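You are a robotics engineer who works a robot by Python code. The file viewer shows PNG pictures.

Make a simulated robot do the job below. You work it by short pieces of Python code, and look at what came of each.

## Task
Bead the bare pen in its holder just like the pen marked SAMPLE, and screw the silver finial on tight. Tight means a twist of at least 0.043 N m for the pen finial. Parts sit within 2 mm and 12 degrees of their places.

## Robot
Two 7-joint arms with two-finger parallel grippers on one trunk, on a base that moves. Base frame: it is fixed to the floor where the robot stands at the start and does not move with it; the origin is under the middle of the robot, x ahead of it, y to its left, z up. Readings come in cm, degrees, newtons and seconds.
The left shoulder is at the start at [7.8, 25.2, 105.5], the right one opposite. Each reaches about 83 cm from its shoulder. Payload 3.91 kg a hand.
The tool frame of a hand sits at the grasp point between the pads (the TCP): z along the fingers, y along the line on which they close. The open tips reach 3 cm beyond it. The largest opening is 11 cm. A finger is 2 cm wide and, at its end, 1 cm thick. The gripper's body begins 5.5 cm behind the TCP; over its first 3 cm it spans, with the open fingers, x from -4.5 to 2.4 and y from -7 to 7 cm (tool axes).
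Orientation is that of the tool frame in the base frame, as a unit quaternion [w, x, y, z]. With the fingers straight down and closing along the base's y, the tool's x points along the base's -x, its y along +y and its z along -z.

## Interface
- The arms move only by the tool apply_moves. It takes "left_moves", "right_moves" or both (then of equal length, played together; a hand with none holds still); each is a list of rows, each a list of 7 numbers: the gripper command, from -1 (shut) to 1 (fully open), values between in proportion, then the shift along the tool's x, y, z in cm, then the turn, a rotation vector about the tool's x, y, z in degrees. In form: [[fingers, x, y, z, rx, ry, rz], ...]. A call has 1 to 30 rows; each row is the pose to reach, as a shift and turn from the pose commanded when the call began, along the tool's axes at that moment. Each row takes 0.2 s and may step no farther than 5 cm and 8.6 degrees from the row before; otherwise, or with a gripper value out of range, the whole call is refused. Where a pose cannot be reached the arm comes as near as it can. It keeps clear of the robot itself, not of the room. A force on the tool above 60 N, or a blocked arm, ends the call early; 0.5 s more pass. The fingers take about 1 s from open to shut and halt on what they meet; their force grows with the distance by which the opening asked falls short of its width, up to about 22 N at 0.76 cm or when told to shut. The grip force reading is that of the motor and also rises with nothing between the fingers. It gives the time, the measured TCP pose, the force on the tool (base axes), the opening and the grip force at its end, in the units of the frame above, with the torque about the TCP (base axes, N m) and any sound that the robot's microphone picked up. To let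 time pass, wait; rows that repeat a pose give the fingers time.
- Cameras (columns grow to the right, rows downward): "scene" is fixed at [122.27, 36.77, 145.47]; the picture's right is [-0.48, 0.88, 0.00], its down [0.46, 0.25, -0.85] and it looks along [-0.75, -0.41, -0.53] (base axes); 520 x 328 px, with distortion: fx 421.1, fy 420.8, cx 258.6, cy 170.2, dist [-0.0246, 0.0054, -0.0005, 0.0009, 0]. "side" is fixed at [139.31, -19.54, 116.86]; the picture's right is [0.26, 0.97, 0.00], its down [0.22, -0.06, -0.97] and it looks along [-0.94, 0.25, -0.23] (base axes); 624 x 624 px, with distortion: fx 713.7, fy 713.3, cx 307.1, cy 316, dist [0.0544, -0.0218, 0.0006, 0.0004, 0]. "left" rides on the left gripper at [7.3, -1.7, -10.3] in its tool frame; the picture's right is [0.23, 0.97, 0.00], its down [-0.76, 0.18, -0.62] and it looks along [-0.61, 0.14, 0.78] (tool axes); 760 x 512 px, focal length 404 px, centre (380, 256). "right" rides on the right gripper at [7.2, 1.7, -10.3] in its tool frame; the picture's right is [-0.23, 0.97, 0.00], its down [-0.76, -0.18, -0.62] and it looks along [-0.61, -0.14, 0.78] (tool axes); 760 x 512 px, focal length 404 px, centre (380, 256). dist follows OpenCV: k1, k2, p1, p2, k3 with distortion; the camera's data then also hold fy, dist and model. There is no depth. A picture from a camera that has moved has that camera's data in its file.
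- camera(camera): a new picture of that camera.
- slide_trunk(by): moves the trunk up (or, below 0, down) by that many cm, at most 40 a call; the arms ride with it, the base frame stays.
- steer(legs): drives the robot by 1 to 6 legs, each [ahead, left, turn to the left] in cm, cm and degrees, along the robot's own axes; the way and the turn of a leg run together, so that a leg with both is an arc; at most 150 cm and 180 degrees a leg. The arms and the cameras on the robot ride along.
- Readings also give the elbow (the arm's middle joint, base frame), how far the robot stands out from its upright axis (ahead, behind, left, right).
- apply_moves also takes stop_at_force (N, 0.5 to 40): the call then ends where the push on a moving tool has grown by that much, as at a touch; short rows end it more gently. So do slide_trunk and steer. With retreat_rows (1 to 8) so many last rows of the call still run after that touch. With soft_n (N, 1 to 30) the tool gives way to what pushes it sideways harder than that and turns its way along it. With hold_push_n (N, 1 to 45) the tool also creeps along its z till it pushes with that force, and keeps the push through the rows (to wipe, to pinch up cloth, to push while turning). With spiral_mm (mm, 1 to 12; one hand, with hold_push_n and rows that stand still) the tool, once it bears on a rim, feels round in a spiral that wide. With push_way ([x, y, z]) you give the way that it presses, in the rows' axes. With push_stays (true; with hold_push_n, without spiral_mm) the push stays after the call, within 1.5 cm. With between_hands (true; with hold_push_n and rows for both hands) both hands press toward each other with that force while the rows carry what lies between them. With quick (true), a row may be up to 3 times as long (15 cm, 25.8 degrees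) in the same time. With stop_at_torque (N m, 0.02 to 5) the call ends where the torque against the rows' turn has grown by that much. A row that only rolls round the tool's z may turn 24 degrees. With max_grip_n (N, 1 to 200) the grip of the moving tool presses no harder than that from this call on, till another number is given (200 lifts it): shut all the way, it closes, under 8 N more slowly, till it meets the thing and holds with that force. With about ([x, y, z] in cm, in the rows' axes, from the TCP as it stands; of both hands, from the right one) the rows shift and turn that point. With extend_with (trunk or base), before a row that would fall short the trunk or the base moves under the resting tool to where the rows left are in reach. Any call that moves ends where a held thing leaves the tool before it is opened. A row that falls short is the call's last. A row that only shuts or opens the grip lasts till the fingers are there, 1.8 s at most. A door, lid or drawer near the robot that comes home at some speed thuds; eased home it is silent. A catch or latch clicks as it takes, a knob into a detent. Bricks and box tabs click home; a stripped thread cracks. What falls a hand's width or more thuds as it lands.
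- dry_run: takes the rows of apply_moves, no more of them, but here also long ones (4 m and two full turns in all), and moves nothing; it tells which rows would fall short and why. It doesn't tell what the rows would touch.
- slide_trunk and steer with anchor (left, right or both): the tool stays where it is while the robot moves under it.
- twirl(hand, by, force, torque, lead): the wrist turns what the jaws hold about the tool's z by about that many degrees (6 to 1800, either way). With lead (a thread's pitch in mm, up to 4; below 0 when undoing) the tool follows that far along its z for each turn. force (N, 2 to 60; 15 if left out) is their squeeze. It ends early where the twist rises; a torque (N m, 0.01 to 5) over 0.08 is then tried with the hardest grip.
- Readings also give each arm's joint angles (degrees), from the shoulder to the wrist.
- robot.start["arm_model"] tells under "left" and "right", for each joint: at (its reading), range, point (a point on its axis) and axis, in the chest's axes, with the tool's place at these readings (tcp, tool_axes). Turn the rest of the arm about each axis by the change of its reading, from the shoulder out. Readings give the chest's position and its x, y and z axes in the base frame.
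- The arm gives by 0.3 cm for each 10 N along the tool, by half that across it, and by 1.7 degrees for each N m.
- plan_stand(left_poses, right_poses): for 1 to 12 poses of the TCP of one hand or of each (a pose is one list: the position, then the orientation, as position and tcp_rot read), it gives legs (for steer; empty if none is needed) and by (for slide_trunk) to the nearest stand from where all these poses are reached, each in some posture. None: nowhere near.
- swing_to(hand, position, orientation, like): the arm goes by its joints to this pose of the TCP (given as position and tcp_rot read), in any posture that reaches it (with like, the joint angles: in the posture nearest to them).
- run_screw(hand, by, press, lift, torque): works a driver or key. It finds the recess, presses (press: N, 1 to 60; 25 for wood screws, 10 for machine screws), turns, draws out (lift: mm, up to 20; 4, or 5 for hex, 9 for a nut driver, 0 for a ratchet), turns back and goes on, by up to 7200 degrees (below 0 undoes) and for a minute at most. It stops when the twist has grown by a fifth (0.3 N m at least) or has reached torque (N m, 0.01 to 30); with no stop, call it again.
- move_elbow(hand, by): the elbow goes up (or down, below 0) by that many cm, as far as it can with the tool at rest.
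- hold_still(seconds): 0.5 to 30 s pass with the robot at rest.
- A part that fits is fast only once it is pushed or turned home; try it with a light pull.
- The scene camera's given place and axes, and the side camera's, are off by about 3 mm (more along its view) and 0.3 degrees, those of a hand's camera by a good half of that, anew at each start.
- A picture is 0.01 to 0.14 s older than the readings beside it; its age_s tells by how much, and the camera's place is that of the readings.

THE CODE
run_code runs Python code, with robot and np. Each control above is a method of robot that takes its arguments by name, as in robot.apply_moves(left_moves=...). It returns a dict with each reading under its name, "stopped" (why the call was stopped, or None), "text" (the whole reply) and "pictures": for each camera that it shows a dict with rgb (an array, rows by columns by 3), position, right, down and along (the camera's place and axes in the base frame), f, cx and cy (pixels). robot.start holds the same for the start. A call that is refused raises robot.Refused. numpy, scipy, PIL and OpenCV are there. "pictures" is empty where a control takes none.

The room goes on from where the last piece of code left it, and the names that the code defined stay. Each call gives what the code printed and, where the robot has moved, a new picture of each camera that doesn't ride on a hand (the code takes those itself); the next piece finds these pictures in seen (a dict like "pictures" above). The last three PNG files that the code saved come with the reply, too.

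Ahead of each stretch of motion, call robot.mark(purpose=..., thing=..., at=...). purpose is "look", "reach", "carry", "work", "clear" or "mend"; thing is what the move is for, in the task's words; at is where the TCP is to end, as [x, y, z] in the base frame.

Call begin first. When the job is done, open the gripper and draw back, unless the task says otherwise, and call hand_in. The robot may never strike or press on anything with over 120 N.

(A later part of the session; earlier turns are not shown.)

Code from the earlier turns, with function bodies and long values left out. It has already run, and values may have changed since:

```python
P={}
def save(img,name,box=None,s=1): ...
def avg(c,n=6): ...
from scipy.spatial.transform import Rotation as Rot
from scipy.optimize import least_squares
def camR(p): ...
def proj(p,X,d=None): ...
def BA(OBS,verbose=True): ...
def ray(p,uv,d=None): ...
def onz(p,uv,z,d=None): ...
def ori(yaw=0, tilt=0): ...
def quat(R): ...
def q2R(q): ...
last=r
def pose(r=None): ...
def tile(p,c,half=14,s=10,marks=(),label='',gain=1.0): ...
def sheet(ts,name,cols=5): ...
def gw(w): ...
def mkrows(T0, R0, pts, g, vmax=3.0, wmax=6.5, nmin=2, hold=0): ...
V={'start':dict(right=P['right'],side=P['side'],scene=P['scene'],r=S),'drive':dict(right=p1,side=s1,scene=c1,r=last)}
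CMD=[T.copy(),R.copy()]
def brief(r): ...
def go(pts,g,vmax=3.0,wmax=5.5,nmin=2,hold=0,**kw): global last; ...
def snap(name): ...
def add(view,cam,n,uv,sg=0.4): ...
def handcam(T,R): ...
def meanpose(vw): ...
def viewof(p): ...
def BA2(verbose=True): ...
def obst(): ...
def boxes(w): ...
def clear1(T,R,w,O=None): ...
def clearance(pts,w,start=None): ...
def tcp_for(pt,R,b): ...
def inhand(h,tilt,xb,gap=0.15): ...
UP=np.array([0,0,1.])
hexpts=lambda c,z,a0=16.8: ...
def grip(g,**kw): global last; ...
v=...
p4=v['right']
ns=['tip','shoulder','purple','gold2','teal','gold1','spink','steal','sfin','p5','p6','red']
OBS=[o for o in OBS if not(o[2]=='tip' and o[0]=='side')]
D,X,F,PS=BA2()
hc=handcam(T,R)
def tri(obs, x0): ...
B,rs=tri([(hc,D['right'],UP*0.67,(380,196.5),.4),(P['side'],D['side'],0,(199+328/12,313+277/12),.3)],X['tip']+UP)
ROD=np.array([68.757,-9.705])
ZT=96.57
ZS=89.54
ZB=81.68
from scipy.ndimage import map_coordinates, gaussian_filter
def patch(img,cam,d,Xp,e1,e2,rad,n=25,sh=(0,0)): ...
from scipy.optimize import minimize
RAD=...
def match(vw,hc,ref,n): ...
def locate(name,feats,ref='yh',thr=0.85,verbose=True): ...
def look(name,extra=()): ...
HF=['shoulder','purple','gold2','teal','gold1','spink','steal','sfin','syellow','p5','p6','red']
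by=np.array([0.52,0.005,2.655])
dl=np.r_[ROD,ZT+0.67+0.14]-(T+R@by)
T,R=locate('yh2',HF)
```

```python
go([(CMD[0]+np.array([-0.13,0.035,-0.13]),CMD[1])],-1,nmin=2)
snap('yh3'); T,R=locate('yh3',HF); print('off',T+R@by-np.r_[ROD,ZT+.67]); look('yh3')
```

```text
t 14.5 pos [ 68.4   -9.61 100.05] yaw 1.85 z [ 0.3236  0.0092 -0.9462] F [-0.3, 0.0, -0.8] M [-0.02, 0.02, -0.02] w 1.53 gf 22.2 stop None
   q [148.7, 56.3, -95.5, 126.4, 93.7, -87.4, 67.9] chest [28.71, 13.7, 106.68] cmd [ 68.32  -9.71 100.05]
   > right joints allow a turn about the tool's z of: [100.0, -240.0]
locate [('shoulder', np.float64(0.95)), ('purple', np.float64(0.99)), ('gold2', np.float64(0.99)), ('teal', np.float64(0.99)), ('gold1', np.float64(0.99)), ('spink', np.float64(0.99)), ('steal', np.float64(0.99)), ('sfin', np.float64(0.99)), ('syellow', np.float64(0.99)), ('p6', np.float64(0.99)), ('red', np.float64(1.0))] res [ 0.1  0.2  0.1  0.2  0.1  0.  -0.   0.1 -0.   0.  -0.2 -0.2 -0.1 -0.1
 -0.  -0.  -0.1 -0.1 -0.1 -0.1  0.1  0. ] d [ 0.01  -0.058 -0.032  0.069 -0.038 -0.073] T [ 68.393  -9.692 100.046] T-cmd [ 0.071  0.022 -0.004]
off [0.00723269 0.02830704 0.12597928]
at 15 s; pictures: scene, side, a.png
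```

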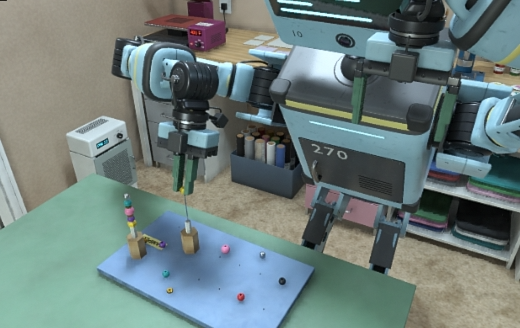

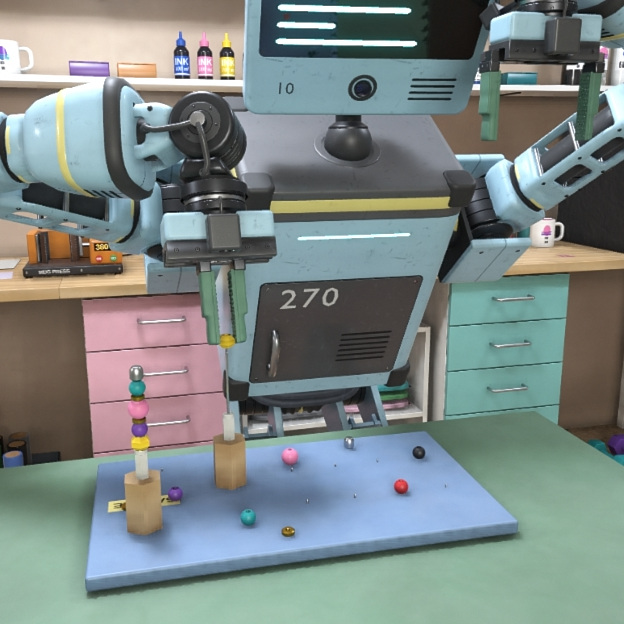

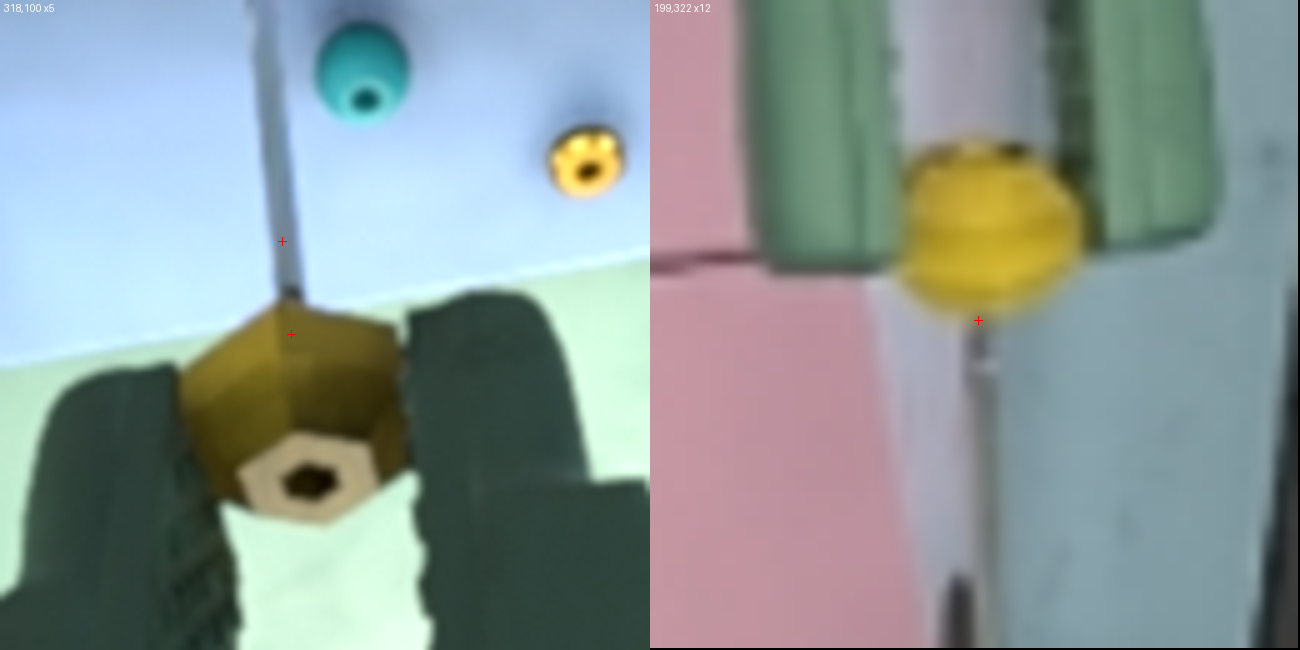

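```python
go([(CMD[0]+np.array([-0.01,-0.02,-0.15]),CMD[1]),(CMD[0]+np.array([-0.01,-0.02,-1.9]),CMD[1])],-1,vmax=0.22,stop_at_force=3)
snap('yh4'); T,R=locate('yh4',HF); print('off',T+R@by-np.r_[ROD,ZT+.67]); look('yh4')
```

```text
t 17.3 pos [68.55 -9.67 97.98] yaw 1.88 z [ 0.3235  0.0131 -0.9461] F [0.3, 0.5, 0.7] M [0.03, 0.04, -0.01] w 1.53 gf 22.1 stop None
   q [146.5, 56.8, -96.4, 127.7, 90.9, -85.8, 68.8] chest [28.72, 13.7, 106.68] cmd [68.31 -9.73 98.15]
   > right joints allow a turn about the tool's z of: [100.0, -240.0]
locate [('shoulder', np.float64(0.88)), ('purple', np.float64(0.98)), ('gold2', np.float64(0.99)), ('teal', np.float64(0.99)), ('gold1', np.float64(0.97)), ('spink', np.float64(0.96)), ('steal', np.float64(0.96)), ('syellow', np.float64(0.99)), ('p6', np.float64(0.98)), ('red', np.float64(0.99))] res [ 0.2 -0.1 -0.1  0.1 -0.2  0.3 -0.1  0.1 -0.   0.1 -0.  -0.7 -0.1  0.2
 -0.1 -0.3  0.  -0.1  0.1  0.1] d [-0.047 -0.029  0.008  0.011 -0.033 -0.078] T [68.418 -9.722 98.088] T-cmd [ 0.106  0.013 -0.062]
off [ 0.02911243  0.00463012 -1.83227444]
at 17 s; pictures: scene, side, a.png
```

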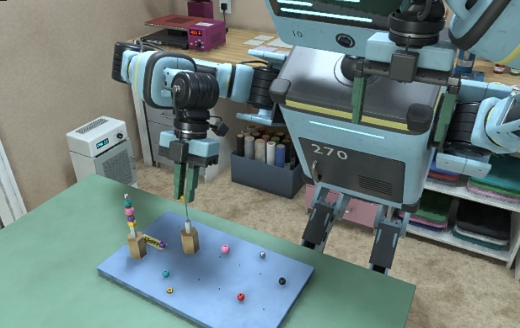

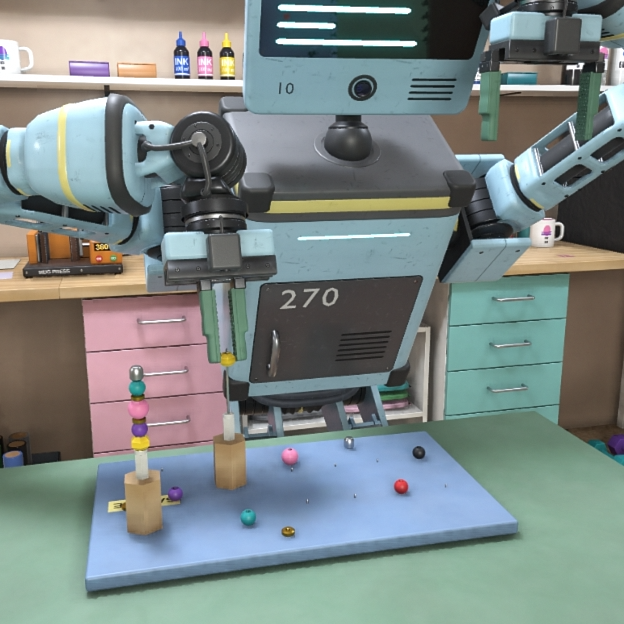

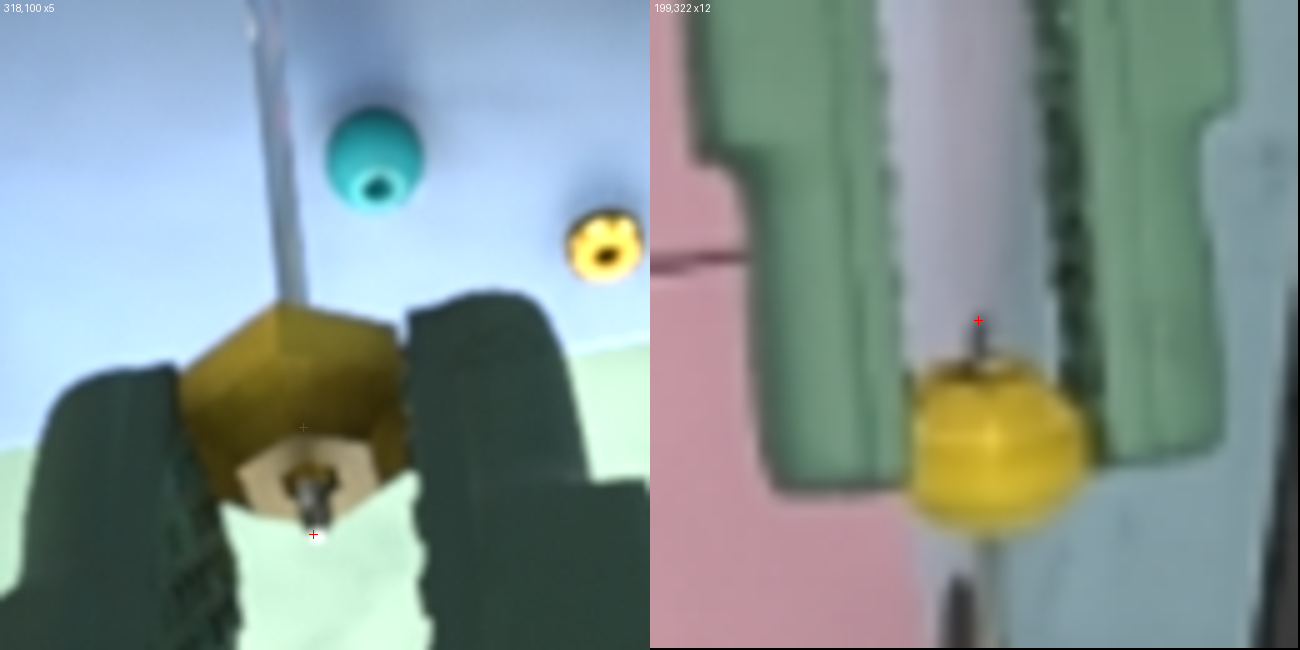

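```python
go([(CMD[0]+np.array([-0.03,0,-5.17]),CMD[1])],-1,vmax=0.6,stop_at_force=3.5)
v=snap('yseat'); T,R=locate('yseat',HF[1:],thr=.8); print('off',T+R@by-np.r_[ROD,ZS+.67])
h0=handcam(np.zeros(3),np.eye(3))
for uv in[(87.5,363.5),(692,266.5),(19,460)]:
    t,w=ray(h0,uv,D['right']); print((t+w*(2.35-t[0])/w[0]).round(2))
Td,Rd=PS['drive']
cs=[Td+Rd@np.array([x,y,z]) for x,y,z in[(-2.4,-5.2,-5.5),(-2.4,5.2,-5.5),(-2.4,-5.2,-10),(-2.4,5.2,-10),(-4.5,-1.6,-5.5),(-4.5,1.6,-5.5),(-4.5,1.6,-10)]]
sheet([tile(V['drive']['side'],(190,80),80,5,proj(P['side'],cs,D['side'])),tile(v['side'],(190,400),80,5)],'a.png')
save(v['right']['rgb'],'b.png',None,1.5)
```

```text
t 20.2 pos [68.19 -9.85 92.95] yaw 1.87 z [ 0.3235  0.0112 -0.9462] F [-0.9, 0.6, -0.2] M [0.02, 0.05, 0.0] w 1.53 gf 22.1 stop None
   q [141.6, 57.6, -100.8, 130.4, 83.2, -81.1, 71.3] chest [28.7, 13.7, 106.73] cmd [68.28 -9.73 92.98]
   > right joints allow a turn about the tool's z of: [100.0, -240.0]
locate [('purple', np.float64(0.92)), ('gold2', np.float64(0.94)), ('syellow', np.float64(0.91)), ('p6', np.float64(0.98)), ('red', np.float64(0.97))] res [-0.1 -0.1 -0.1  0.4  0.2 -2.3  0.   0.1  0.   0.2] d [ 0.04  -0.019 -0.063  0.057 -0.015 -0.059] T [68.326 -9.775 92.93 ] T-cmd [ 0.044 -0.041 -0.05 ]
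off [-0.06091577 -0.04976153  0.04038841]
[ 2.35 -5.35 -5.65]
[ 2.35  5.47 -5.65]
[ 2.35 -5.42 -7.47]
at 20 s; pictures: scene, side, a.png, b.png
```

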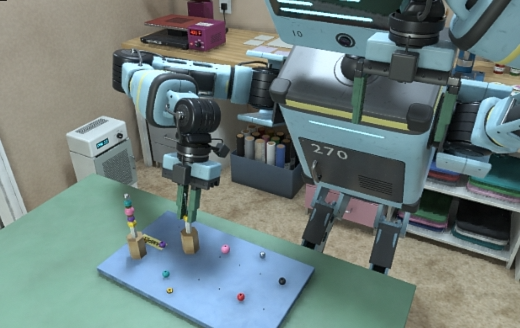

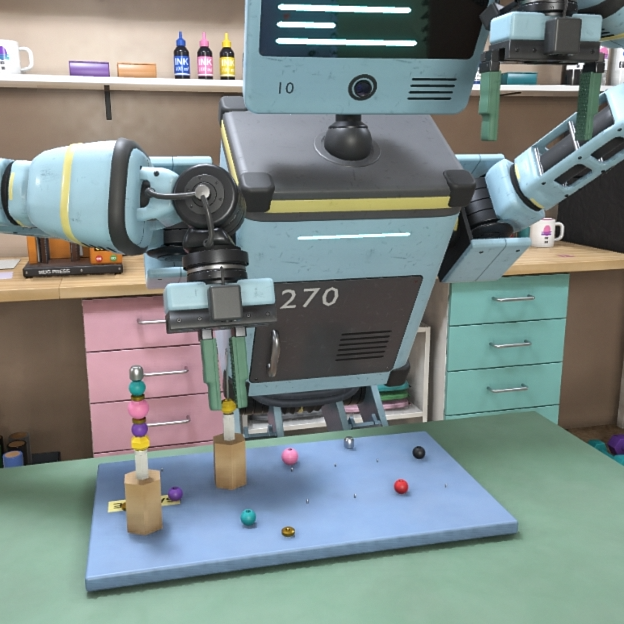

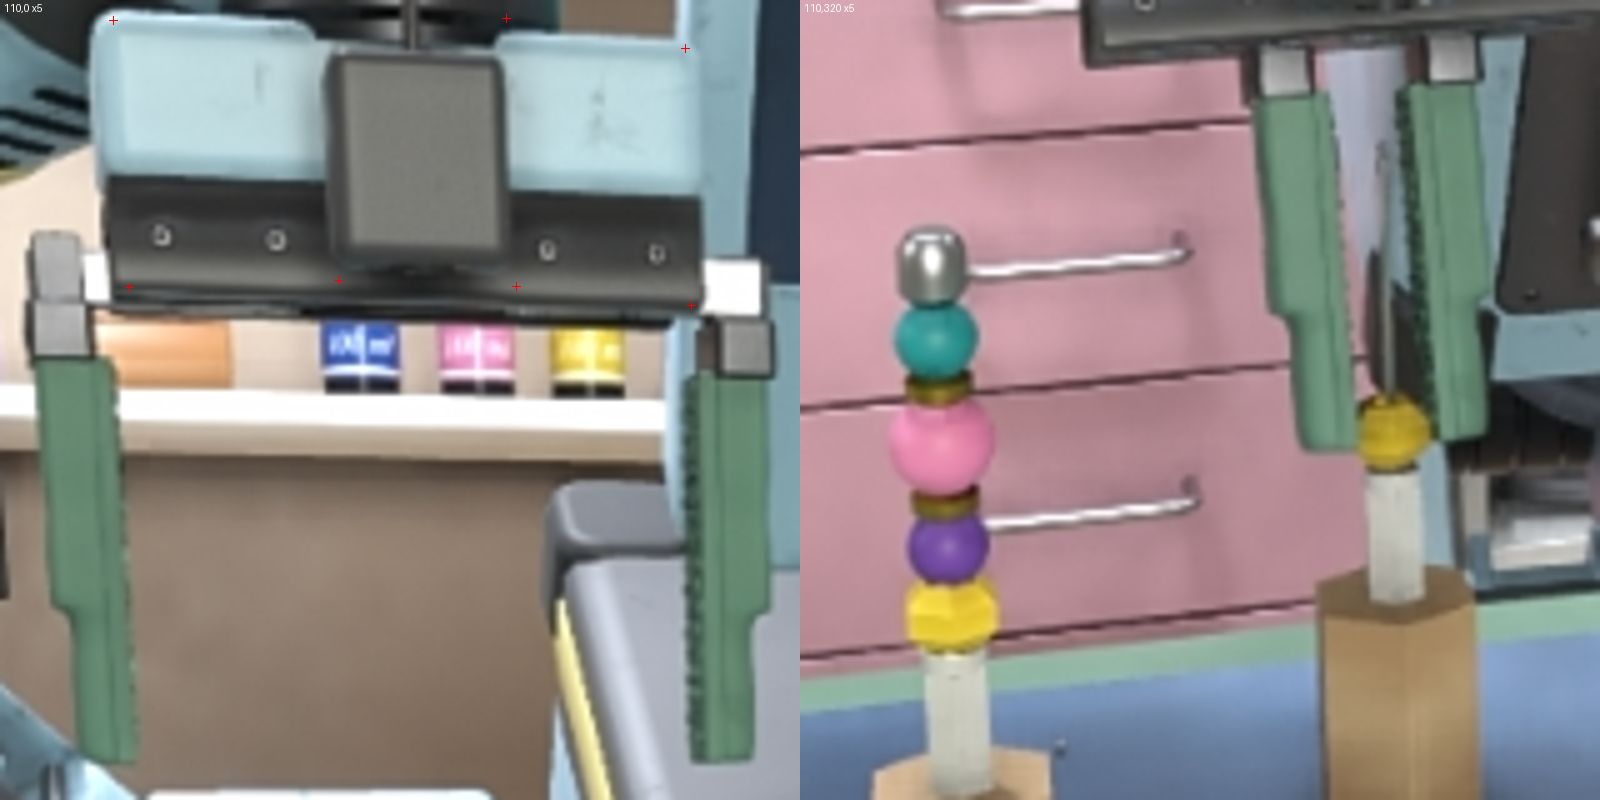

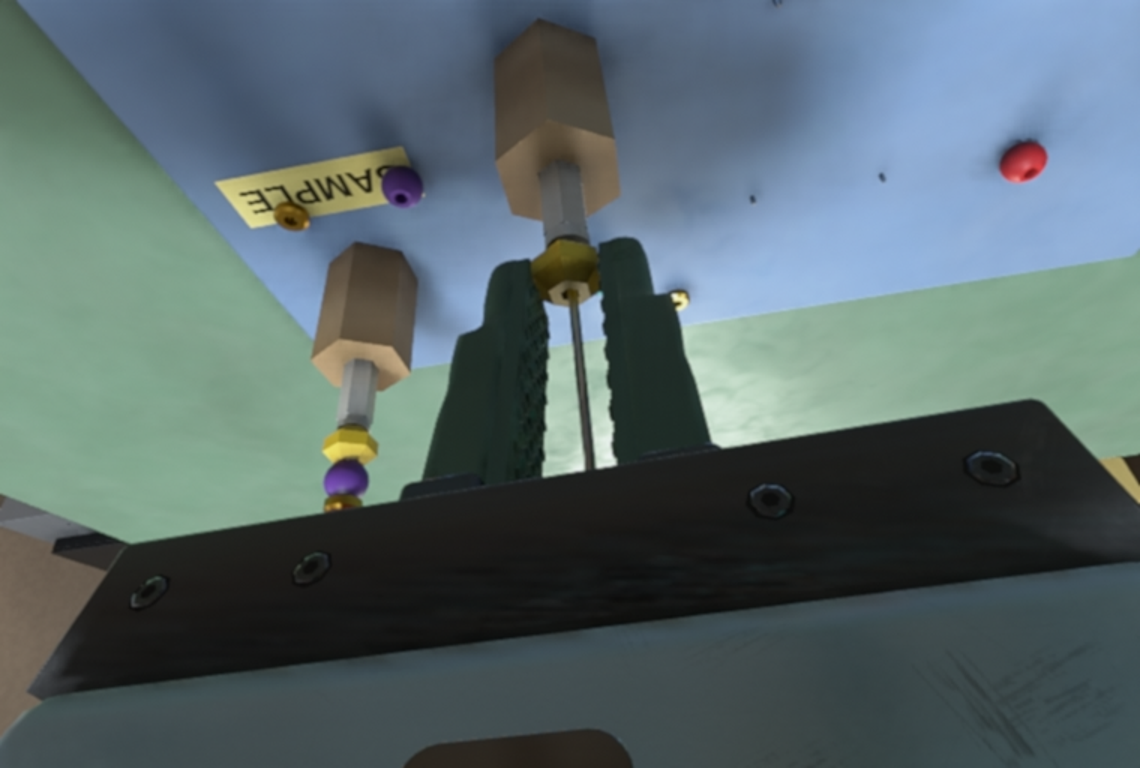

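```python
stack_top=90.9
def boxes(w):
    return {'f+':([-1,w/2,-.2],[1,w/2+1.2,3]),'f-':([-1,-w/2-1.2,-.2],[1,-w/2,3]),'F+':([-1.1,w/2,-5.5],[1.1,w/2+1.6,.2]),'F-':([-1.1,-w/2-1.6,-5.5],[1.1,-w/2,.2]),
    'body':([-2.5,-5.55,-10.2],[2.5,5.55,-5.5]),'box':([-4.5,-1.7,-10],[-2.4,1.7,-5.5]),'wrist':([-3.6,-3.6,-23],[3.6,3.6,-10]),'cam':([2.4,-.5,-12.5],[9,3.9,-8.3])}
for n,h in(('purple',.7),('gold2',.28)):
  for tilt in(10,15,20,25,30):
    print(n,tilt,[(yaw,min(clear1(tcp_for(X[n],ori(yaw,tilt),inhand(h,tilt,.45,.1)),ori(yaw,tilt),2.4).items(),key=lambda kv:kv[1])) for yaw in(-20,-10,0,10,15,20,30,45,55)])
```

```text
purple 10 [(-20, ('body', 0.0)), (-10, ('body', 0.0)), (0, ('body', 0.0)), (10, ('body', 0.0)), (15, ('body', 0.0)), (20, ('body', 0.0)), (30, ('body', 0.0)), (45, ('body', 0.0)), (55, ('body', 0.0))]
purple 15 [(-20, ('body', 0.0)), (-10, ('body', 0.0)), (0, ('body', 0.0)), (10, ('body', 0.0)), (15, ('body', 0.0)), (20, ('body', 0.0)), (30, ('body', 0.09)), (45, ('body', 0.0)), (55, ('body', 0.0))]
purple 20 [(-20, ('body', 0.0)), (-10, ('body', 0.0)), (0, ('body', 0.0)), (10, ('body', 0.0)), (15, ('body', 0.0)), (20, ('body', 0.05)), (30, ('body', 0.43)), (45, ('body', 0.0)), (55, ('body', 0.0))]
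purple 25 [(-20, ('body', 0.0)), (-10, ('body', 0.0)), (0, ('body', 0.0)), (10, ('body', 0.0)), (15, ('body', 0.11)), (20, ('body', 0.29)), (30, ('body', 0.89)), (45, ('body', 0.61)), (55, ('body', 0.0))]
purple 30 [(-20, ('body', 0.0)), (-10, ('body', 0.0)), (0, ('body', 0.0)), (10, ('body', 0.0)), (15, ('body', 0.23)), (20, ('body', 0.61)), (30, ('f-', 0.96)), (45, ('F-', 0.78)), (55, ('body', 0.4))]
gold2 10 [(-20, ('f+', 0.0)), (-10, ('box', 0.0)), (0, ('box', 0.0)), (10, ('box', 0.0)), (15, ('box', 0.0)), (20, ('box', 0.0)), (30, ('box', 0.0)), (45, ('box', 0.0)), (55, ('box', 0.0))]
gold2 15 [(-20, ('f+', 0.0)), (-10, ('box', 0.12)), (0, ('box', 0.21)), (10, ('box', 0.42)), (15, ('box', 0.5)), (20, ('box', 0.5)), (30, ('box', 0.44)), (45, ('box', 0.19)), (55, ('box', 0.13))]
gold2 20 [(-20, ('f+', 0.01)), (-10, ('f+', 0.28)), (0, ('f+', 0.56)), (10, ('f+', 0.79)), (15, ('f+', 0.92)), (20, ('f+', 1.06)), (30, ('f-', 1.0)), (45, ('f-', 0.57)), (55, ('f-', 0.18))]
gold2 25 [(-20, ('f+', 0.03)), (-10, ('f+', 0.35)), (0, ('f+', 0.63)), (10, ('f+', 0.86)), (15, ('f+', 0.99)), (20, ('f+', 1.12)), (30, ('f-', 1.05)), (45, ('f-', 0.64)), (55, ('f-', 0.25))]
gold2 30 [(-20, ('f+', 0.14)), (-10, ('f+', 0.44)), (0, ('f+', 0.73)), (10, ('f+', 0.96)), (15, ('f+', 1.08)), (20, ('f+', 1.21)), (30, ('f-', 1.13)), (45, ('f-', 0.73)), (55, ('f-', 0.35))]
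at 20 s; pictures: none, as the robot has not moved
```

```python
Rg=ori(34,28); bg=inhand(X['purple'][2]-ZB,28,0.45,0.13); Tg=tcp_for(X['purple'],Rg,bg); print(bg,Tg,clear1(Tg,Rg,2.6))
pts=[(CMD[0]+np.array([-3.6,-0.1,0.3]),ori(4,20)),(np.array([64.6,-15.5,91.5]),ori(22,26)),(Tg-Rg[:,2]*3.6,Rg),(Tg-Rg[:,2]*1.0,Rg)]
cl=clearance(pts,2.6); print(cl)
dr=robot.dry_run(right_moves=mkrows(*CMD,pts+[(Tg,Rg)],gw(2.6)))['text']; print(dr)
if 'every row' in dr and min(cl[k][0] for k in('body','box','wrist','cam'))>0.9:
    robot.mark(purpose='clear',thing='yellow bead',at=pts[0][0].round(2).tolist())
    grip(gw(2.6))
    robot.mark(purpose='reach',thing='purple bead',at=Tg.round(2).tolist())
    go(pts,gw(2.6),vmax=1.6,wmax=4.5)
    v=snap('ppre'); T,R=meanpose(v); hc=handcam(T,R); print(T,T-CMD[0]); save(v['right']['rgb'],'b.png',None,1.5)
    sheet([tile(v['right'],proj(hc,X['purple'],D['right']),40,8,[proj(hc,X['purple'],D['right'])],gain=1.6),tile(v['side'],(190,440),80,4)],'a.png')
```

```text
[0.45       0.         2.64302889] [ 70.48774711 -16.13440657  84.92831434] {'f+': 1.95, 'f-': 0.89, 'F+': 1.83, 'F-': 0.94, 'body': 1.71, 'box': 2.66, 'wrist': 3.49, 'cam': 7.58}
{'f+': (0.33, 0), 'f-': (0.29, 2), 'F+': (1.18, 0), 'F-': (1.17, 1), 'body': (2.44, 29), 'box': (2.58, 0), 'wrist': (3.93, 29), 'cam': (6.75, 0)}
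every row is in reach
t 20.9 pos [68.2  -9.86 92.95] yaw 1.88 z [ 0.3235  0.0131 -0.9461] F [0.0, -0.2, -0.2] M [0.0, -0.01, 0.0] w 2.59 gf 0.1 stop None
   q [141.6, 57.6, -100.8, 130.4, 83.2, -81.1, 71.3] chest [28.71, 13.7, 106.73] cmd [68.28 -9.73 92.98]
   > right joints allow a turn about the tool's z of: [100.0, -240.0]
t 24.5 pos [ 70.04 -16.36  85.69] yaw 33.71 z [ 0.3902  0.2639 -0.8821] F [0.3, -0.5, 0.5] M [0.0, -0.03, 0.01] w 2.59 gf 0.0 stop None
   q [132.2, 75.7, -106.5, 127.0, 78.0, -56.0, 20.7] chest [28.71, 13.7, 106.69] cmd [ 70.1  -16.4   85.81]
   > right joints allow a turn about the tool's z of: [150.0, -190.0]
[ 70.10282792 -16.33525601  85.73943816] [ 0.00429038  0.06167573 -0.07182378]
at 24 s; pictures: scene, side, b.png, a.png
```

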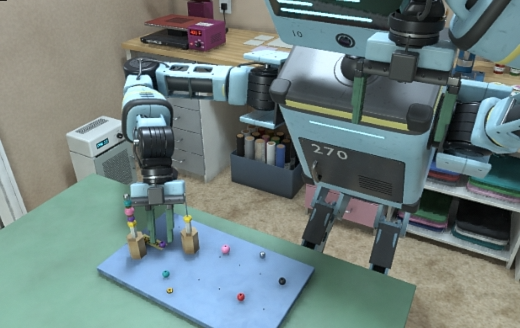

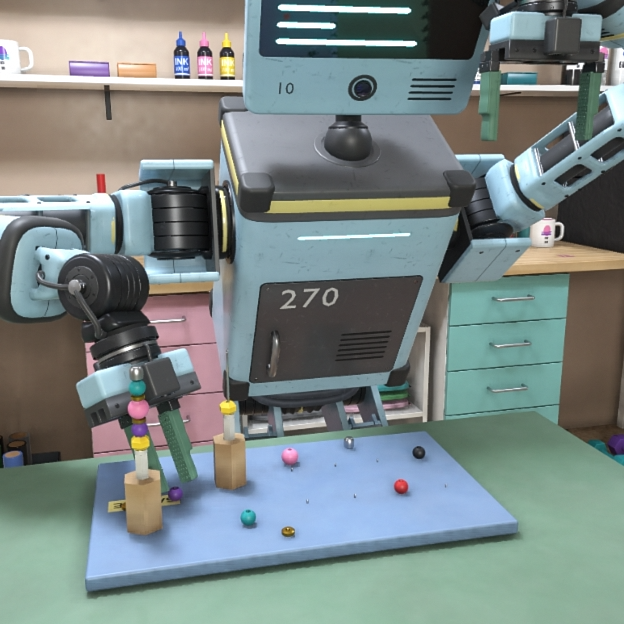

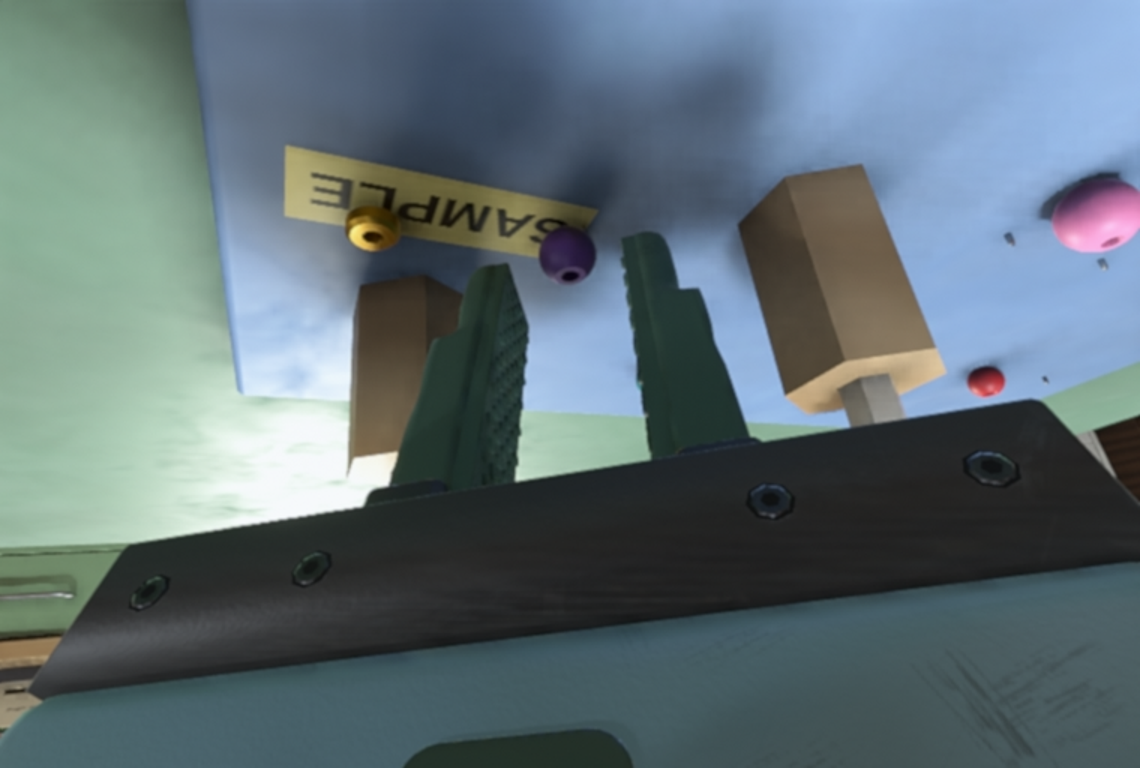

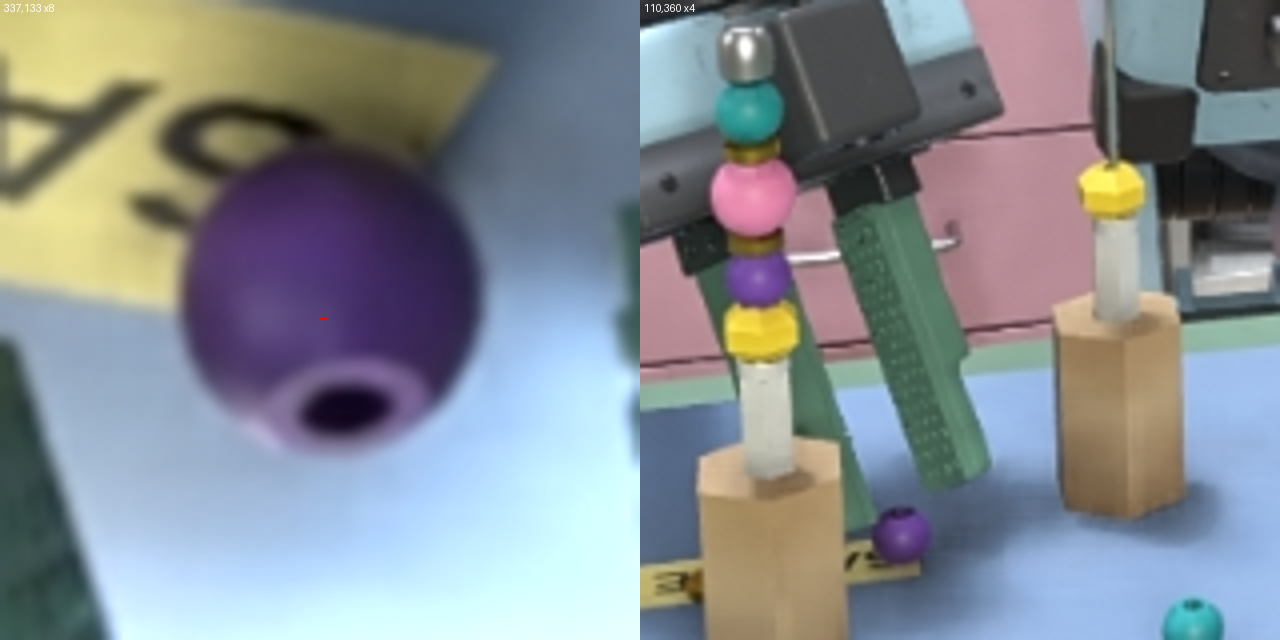

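```python
def sphere(img,cam,d,c0,rad,band=0.22,it=3,angs=None):
    t,_=ray(cam,(0,0),d); c=np.array(c0,float); r=rad
    im=np.log(gaussian_filter(img,(.5,.5,0))+25)
    for k in range(it):
        w=c-t; w/=np.linalg.norm(w); e1=np.cross(w,UP); e1/=np.linalg.norm(e1); e2=np.cross(w,e1)
        rs=np.linspace(r-band,r+band,61); pts=[]
        for a in np.radians(np.arange(0,360,5) if angs is None else angs):
            uv=proj(cam,c+rs[:,None]*(np.cos(a)*e1+np.sin(a)*e2),d)
            pr=np.stack([map_coordinates(img[...,j],[uv[:,1]-.5,uv[:,0]-.5],order=1) for j in range(3)],1)
            pr=pr-0.75*pr.mean(1,keepdims=True)
            stp=np.linalg.norm(uv[1]-uv[0])
            g=np.linalg.norm(np.gradient(gaussian_filter(pr,(0.6/stp,0),mode='nearest'),axis=0),axis=1); i=g.argmax()
            if 1<i<59: pts.append([rs[i]*np.cos(a),rs[i]*np.sin(a)])
        pts=np.array(pts)
        s=least_squares(lambda x:np.r_[np.linalg.norm(pts-x[:2],axis=1)-x[2]],[0,0,r],loss='cauchy',f_scale=.02)
        edge=proj(cam,c+pts[:,:1]*e1+pts[:,1:]*e2,d)
        c=c+s.x[0]*e1+s.x[1]*e2; r=s.x[2]; band=max(.12,band*.7)
    return proj(cam,c,d),r,edge
p5=v['right']; ts=[]
for n,rad in(('purple',.75),('pink',.95),('red',.75)):
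    uv,r_,e=sphere(p5['rgb'],hc,D['right'],X[n],rad); print(n,uv,r_); ts.append(tile(p5,uv,32,5,list(e[::3])+[uv],gain=1.4))
    if n!='pink' or 1: add('ppre','right',n,uv,0.4 if n!='pink' else 0.8)
for n in['gold2','p2','p3','p7']: ts.append(tile(p5,proj(hc,X[n],D['right']),22,7,[proj(hc,X[n],D['right'])],n,1.2))
sheet(ts,'a.png',4)
```

```text
purple [378.40290738 170.33337883] 0.719767717952516
pink [732.80009271 142.02590875] 1.013849341652468
red [657.26394357 254.5336767 ] 0.7111945414561387
at 24 s; pictures: a.png
```

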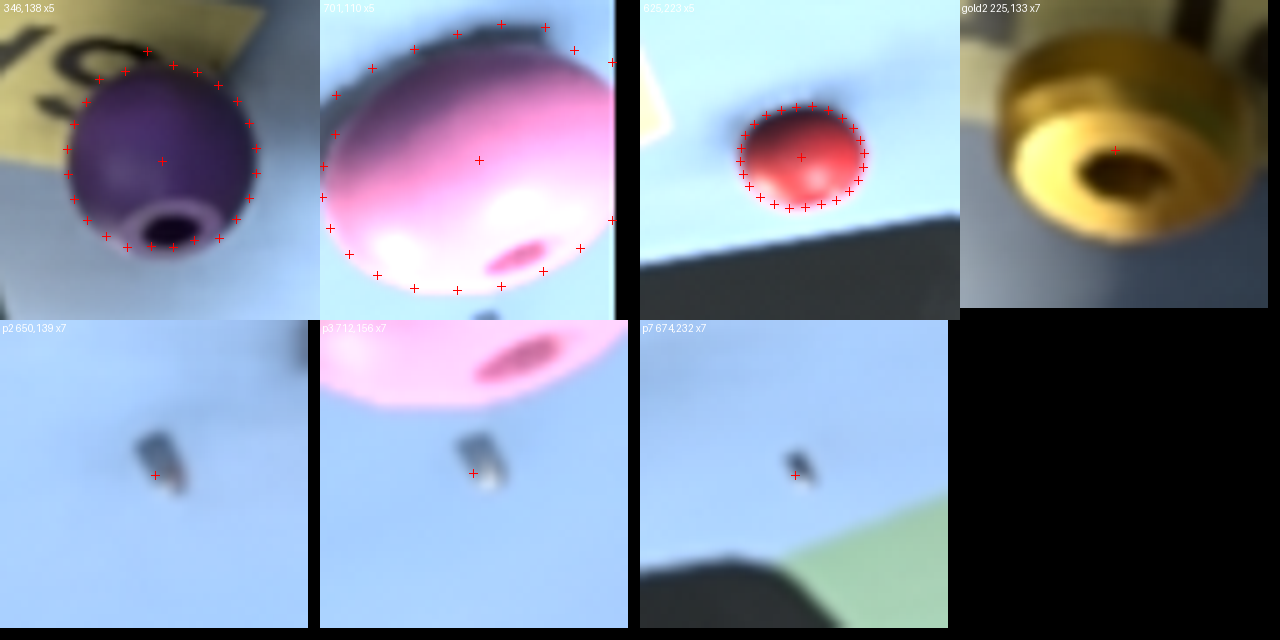

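```python
OBS=[o for o in OBS if not(o[1] is p5 and o[2]=='pink')]
for n,uv in dict(gold2=(225+163/7,133+135/7),p2=(650+162/7,139+144/7),p3=(712+162/7,156+141/7),p7=(674+161/7,232+149/7)).items(): add('ppre','right',n,uv,0.5)
D,X,F,PS_=BA2(False); PS.update(PS_); T,R=PS['ppre']
print({n:X[n].round(3) for n in['tip','neck','shoulder','purple','gold2','p1']},D['right'].round(3)); print(T,T-CMD[0],R.T@(X['purple']-T))
Tg=tcp_for(X['purple'],R,bg)
go([(CMD[0]+Tg-T,Rg)],gw(2.6),vmax=0.45)
v=snap('pat'); T,R=locate('pat',['purple','gold2','red','p2','p3','p7'],'ppre'); print(R.T@(X['purple']-T))
```

```text
{'tip': array([68.76 , -9.704, 96.541]), 'neck': array([68.748, -9.692, 96.163]), 'shoulder': array([68.73 , -9.691, 89.508]), 'purple': array([ 71.17 , -15.657,  82.34 ]), 'gold2': array([ 71.738, -20.351,  81.955]), 'p1': array([ 64.096, -16.581,  81.868])} [-0.124 -0.078 -0.217 -0.128  0.145 -0.025]
[ 70.14020385 -16.35416728  85.77832695] [ 0.0416663   0.04276446 -0.03293498] [ 0.5247068  -0.00406275  3.6179743 ]
t 25.5 pos [ 70.48 -16.22  84.78] yaw 33.71 z [ 0.3902  0.2639 -0.8821] F [-0.1, -0.5, -0.6] M [-0.03, -0.03, 0.01] w 2.62 gf 0.1 stop None
   q [130.8, 74.8, -106.9, 126.4, 76.4, -54.8, 21.6] chest [28.72, 13.7, 106.68] cmd [ 70.43 -16.18  84.92]
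   > right joints allow a turn about the tool's z of: [150.0, -190.0]
locate [('purple', np.float64(0.98)), ('gold2', np.float64(0.98)), ('p2', np.float64(0.99)), ('p7', np.float64(0.96))] res [ 0.2 -0.  -0.   0.  -0.  -0.1  0.   0.2] d [-0.075  0.096  0.008  0.042 -0.017  0.011] T [ 70.386 -16.054  84.81 ] T-cmd [-0.04   0.125 -0.107]
[ 0.39738518 -0.11307831  2.58793077]
at 26 s; pictures: scene, side
```

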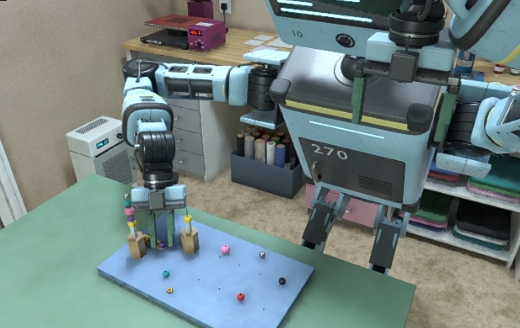

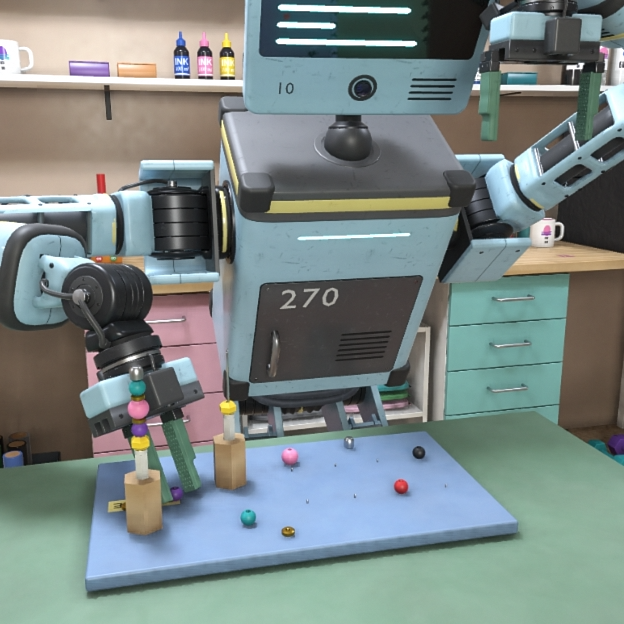

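```python
ROD=(X['tip'][:2]+X['neck'][:2])/2; ZT=X['tip'][2]; ZS=X['shoulder'][2]; ZB=81.68
def centre_grip(dw,w):
    global last
    dl=[float(x) for x in CMD[1].T@dw]
    last=robot.apply_moves(right_moves=[[gw(w)]+dl+[0,0,0],[gw(w)]+dl+[0,0,0],[-1]+dl+[0,0,0]]); CMD[0]=CMD[0]+dw; brief(last)
centre_grip(R[:,1]*-0.105+UP*0.05,2.1)
v=snap('pgrip'); T,R=locate('pgrip',['gold2','red','p2','p3','p7'],'ppre'); hc=handcam(T,R)
uv,r_,e=sphere(v['right']['rgb'],hc,D['right'],X['purple'],.72); Bp=onz(hc,uv,X['purple'][2],D['right']); bp=R.T@(Bp-T); print(uv,r_,bp)
t1=tile(v['right'],(383,181),40,8,[uv,proj(hc,Bp+UP*.63,D['right'])],gain=1.6)
sheet([t1],'a.png')
Rp=ori(8,28); bp[1]=0
Th=tcp_for(np.r_[ROD,ZT+0.63+0.7],Rp,bp)-np.array([.08,.01,-.04])
pts=[(CMD[0]+np.array([-0.7,-0.45,3.5]),Rg),(np.array([67.6,-14.6,97.]),ori(20,28)),(Th+np.array([-0.1,-0.9,1.6]),ori(9,28)),(Th+UP*0.9,Rp),(Th,Rp)]
print(clearance(pts,1.5)); print(robot.dry_run(right_moves=mkrows(*CMD,pts,-1))['text'])
```

```text
t 26.5 pos [ 70.57 -16.15  84.89] yaw 33.71 z [ 0.3902  0.2639 -0.8821] F [-0.5, 0.2, 0.2] M [-0.03, -0.01, 0.0] w 1.34 gf 22.1 stop None
   q [130.9, 74.7, -106.8, 126.2, 76.7, -54.9, 21.4] chest [28.71, 13.7, 106.68] cmd [ 70.48 -16.27  84.97]
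   > right joints allow a turn about the tool's z of: [150.0, -190.0]
locate [('gold2', np.float64(0.99)), ('p2', np.float64(0.99)), ('p7', np.float64(0.99))] res [-0.1 -0.1  0.  -0.   0.   0.1] d [-0.095 -0.028 -0.012  0.083  0.002  0.006] T [ 70.508 -16.103  84.913] T-cmd [ 0.023  0.163 -0.053]
[378.80148668 183.34771307] 0.7134178971664284 [0.49480209 0.00601695 2.652976  ]
{'f+': (1.16, 29), 'f-': (1.16, 29), 'F+': (2.51, 0), 'F-': (1.33, 0), 'body': (1.97, 0), 'box': (2.59, 0), 'wrist': (3.59, 0), 'cam': (7.79, 0)}
every row is in reach
at 27 s; pictures: scene, side, a.png
```

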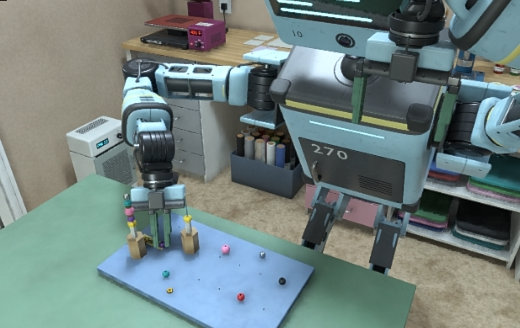

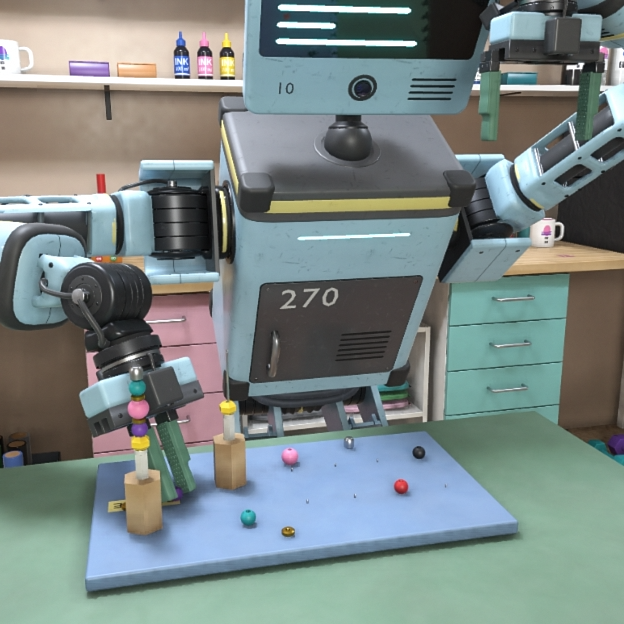

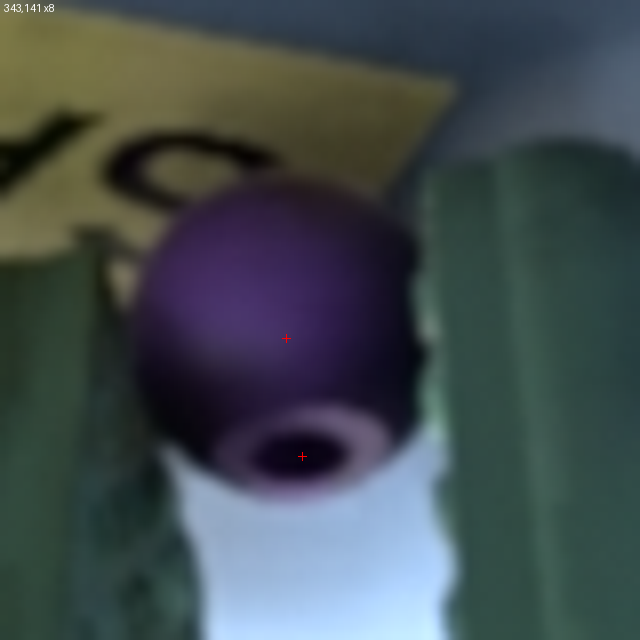

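```python
Th=tcp_for(np.r_[ROD,ZT+0.63+0.5],Rp,bp)-np.array([.08,.01,-.04])
pts=[(CMD[0]+np.array([-0.7,-0.45,3.5]),Rg),(np.array([67.6,-14.6,97.]),ori(20,28)),(Th+np.array([-0.1,-0.9,1.6]),ori(9,28)),(Th+UP*1.0,Rp),(Th,Rp)]
robot.mark(purpose='carry',thing='purple bead',at=tcp_for(np.r_[ROD,91.45],Rp,bp).round(2).tolist())
go(pts,-1,vmax=1.6,wmax=4.5)
def hover(name,b,rad,hh,feats,ref='yh'):
    v=snap(name); T,R=locate(name,feats,ref,thr=.8); hc=handcam(T,R); B=T+R@b
    uv,r1,e=sphere(v['right']['rgb'],hc,D['right'],B,rad); us,r2,es=sphere(v['side']['rgb'],P['side'],D['side'],B,rad)
    B2,rs=tri([(hc,D['right'],0,uv,.3),(P['side'],D['side'],0,us,.4)],B)
    print('r',r1,r2,'uv',uv,'by grasp',(B-np.r_[ROD,ZT+hh]).round(3),'by tri',(B2-np.r_[ROD,ZT+hh]).round(3),rs.round(1),'b',(R.T@(B2-T)).round(3))
    sheet([tile(v['right'],(380,165),45,7,list(proj(hc,[X['tip'],X['neck'],B+UP*hh,B],D['right']))+list(e[::4]),gain=1.4),tile(v['side'],us+[0,5],21,15,list(es[::4])+[proj(P['side'],X['tip'],D['side']),proj(P['side'],B,D['side'])])],'a.png')
    return T,R,B,B2
HF=['gold2','teal','gold1','spink','steal','sfin','syellow','p5','p6','red']
T,R,B,B2=hover('ph',bp,.72,.63,HF)
```

```text
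t 30.6 pos [ 67.9   -9.8  100.21] yaw 7.70 z [ 0.4663  0.0644 -0.8823] F [0.1, -0.2, -0.1] M [0.01, 0.02, 0.06] w 1.34 gf 21.7 stop None
   q [149.9, 60.9, -96.2, 133.1, 86.4, -81.8, 65.4] chest [28.71, 13.7, 106.68] cmd [ 67.87  -9.82 100.29]
   > right joints allow a turn about the tool's z of: [100.0, -230.0]
locate [('teal', np.float64(0.84)), ('gold1', np.float64(0.97)), ('spink', np.float64(0.95)), ('steal', np.float64(0.97)), ('sfin', np.float64(0.95)), ('syellow', np.float64(0.97)), ('p6', np.float64(0.99)), ('red', np.float64(0.99))] res [-0.1  0.1 -0.   0.1 -0.4 -0.8  0.3  0.2  0.2  0.2 -0.4 -0.3  0.1  0.1
  0.1  0.1] d [-0.018 -0.012  0.042  0.044 -0.015 -0.106] T [ 67.902  -9.8   100.287] T-cmd [0.028 0.021 0.001]
r 0.6899208751868744 0.7023956425374246 uv [377.99469698 182.30521178] by grasp [-0.05   0.01   0.541] by tri [-0.103 -0.003  0.528] [ 0.5  0.  -1.7  0.3] b [ 0.549 -0.006  2.639]
at 31 s; pictures: scene, side, a.png
```

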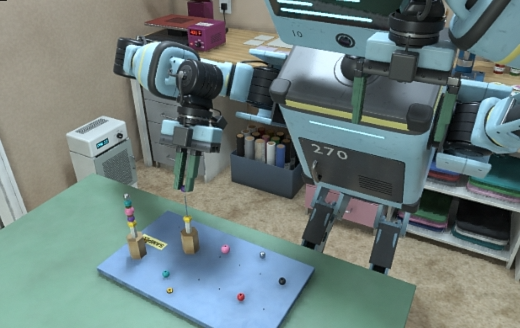

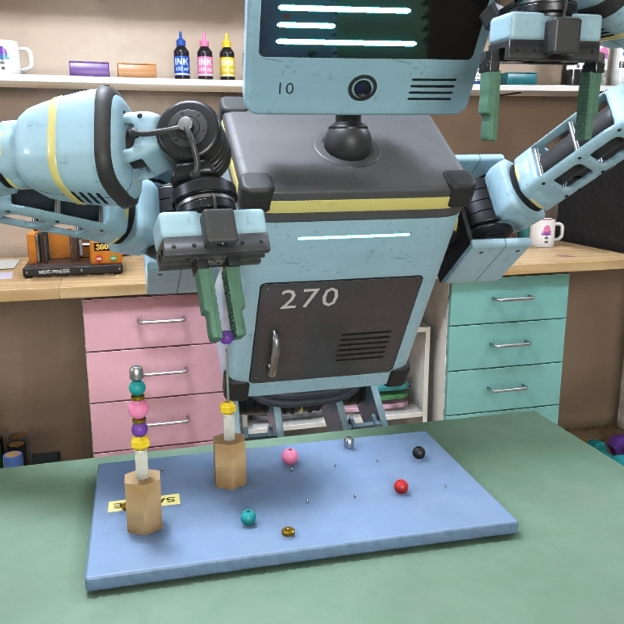

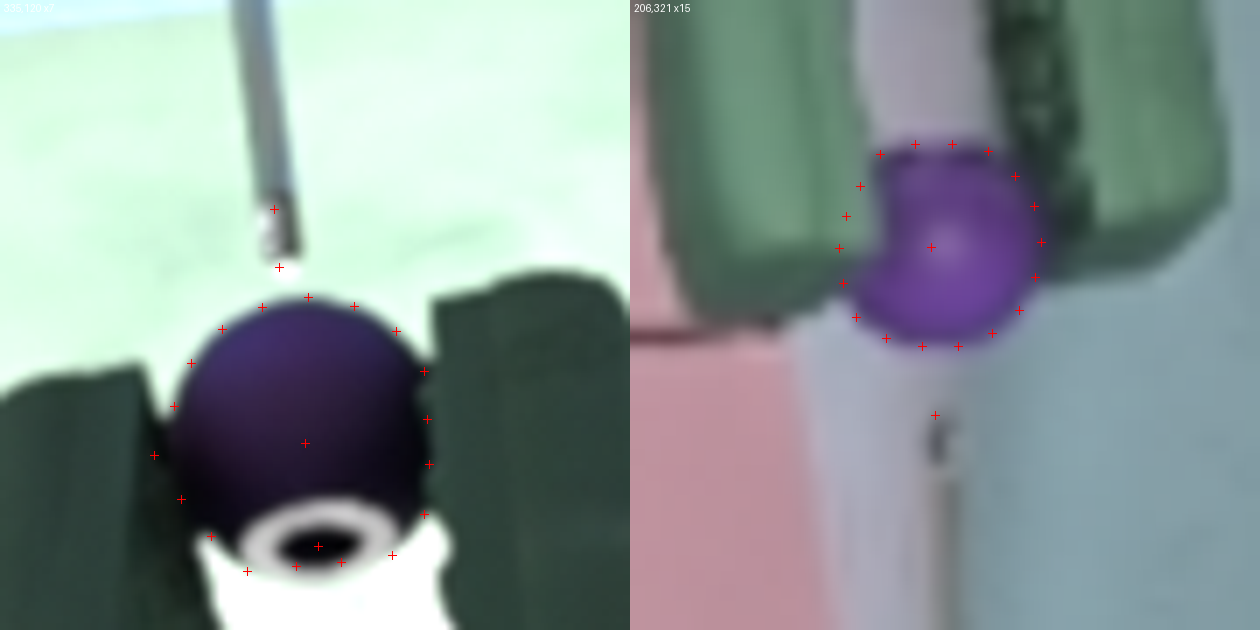

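```python
c=np.array([0.055,-0.01,0])
go([(CMD[0]+c-UP*0.25,CMD[1]),(CMD[0]+c-UP*2.1,CMD[1])],-1,vmax=0.22,stop_at_force=3)
snap('ph2'); T,R=locate('ph2',HF,'ph'); print('off',T+R@bp-np.r_[ROD,ZT+.63]); look('ph2')
```

```text
t 33.5 pos [68.09 -9.8  98.03] yaw 7.70 z [ 0.4663  0.0644 -0.8823] F [0.0, 0.4, -0.2] M [-0.01, 0.0, -0.01] w 1.34 gf 22.5 stop None
   q [147.2, 61.5, -97.4, 134.5, 82.8, -80.2, 66.5] chest [28.72, 13.7, 106.68] cmd [67.93 -9.83 98.19]
   > right joints allow a turn about the tool's z of: [100.0, -240.0]
locate [('gold2', np.float64(0.97)), ('gold1', np.float64(0.98)), ('spink', np.float64(0.97)), ('steal', np.float64(0.97)), ('syellow', np.float64(0.99)), ('p5', np.float64(0.98)), ('p6', np.float64(0.99)), ('red', np.float64(1.0))] res [-0.2  0.1 -0.1 -0.1 -0.  -0.6  0.   0.2 -0.1 -0.3  0.1  0.6  0.   0.
  0.1 -0.1] d [-0.048 -0.019 -0.032  0.08   0.012 -0.071] T [67.991 -9.862 98.107] T-cmd [ 0.063 -0.031 -0.079]
off [ 0.04063841 -0.05014063 -1.63778575]
at 33 s; pictures: scene, side, a.png
```

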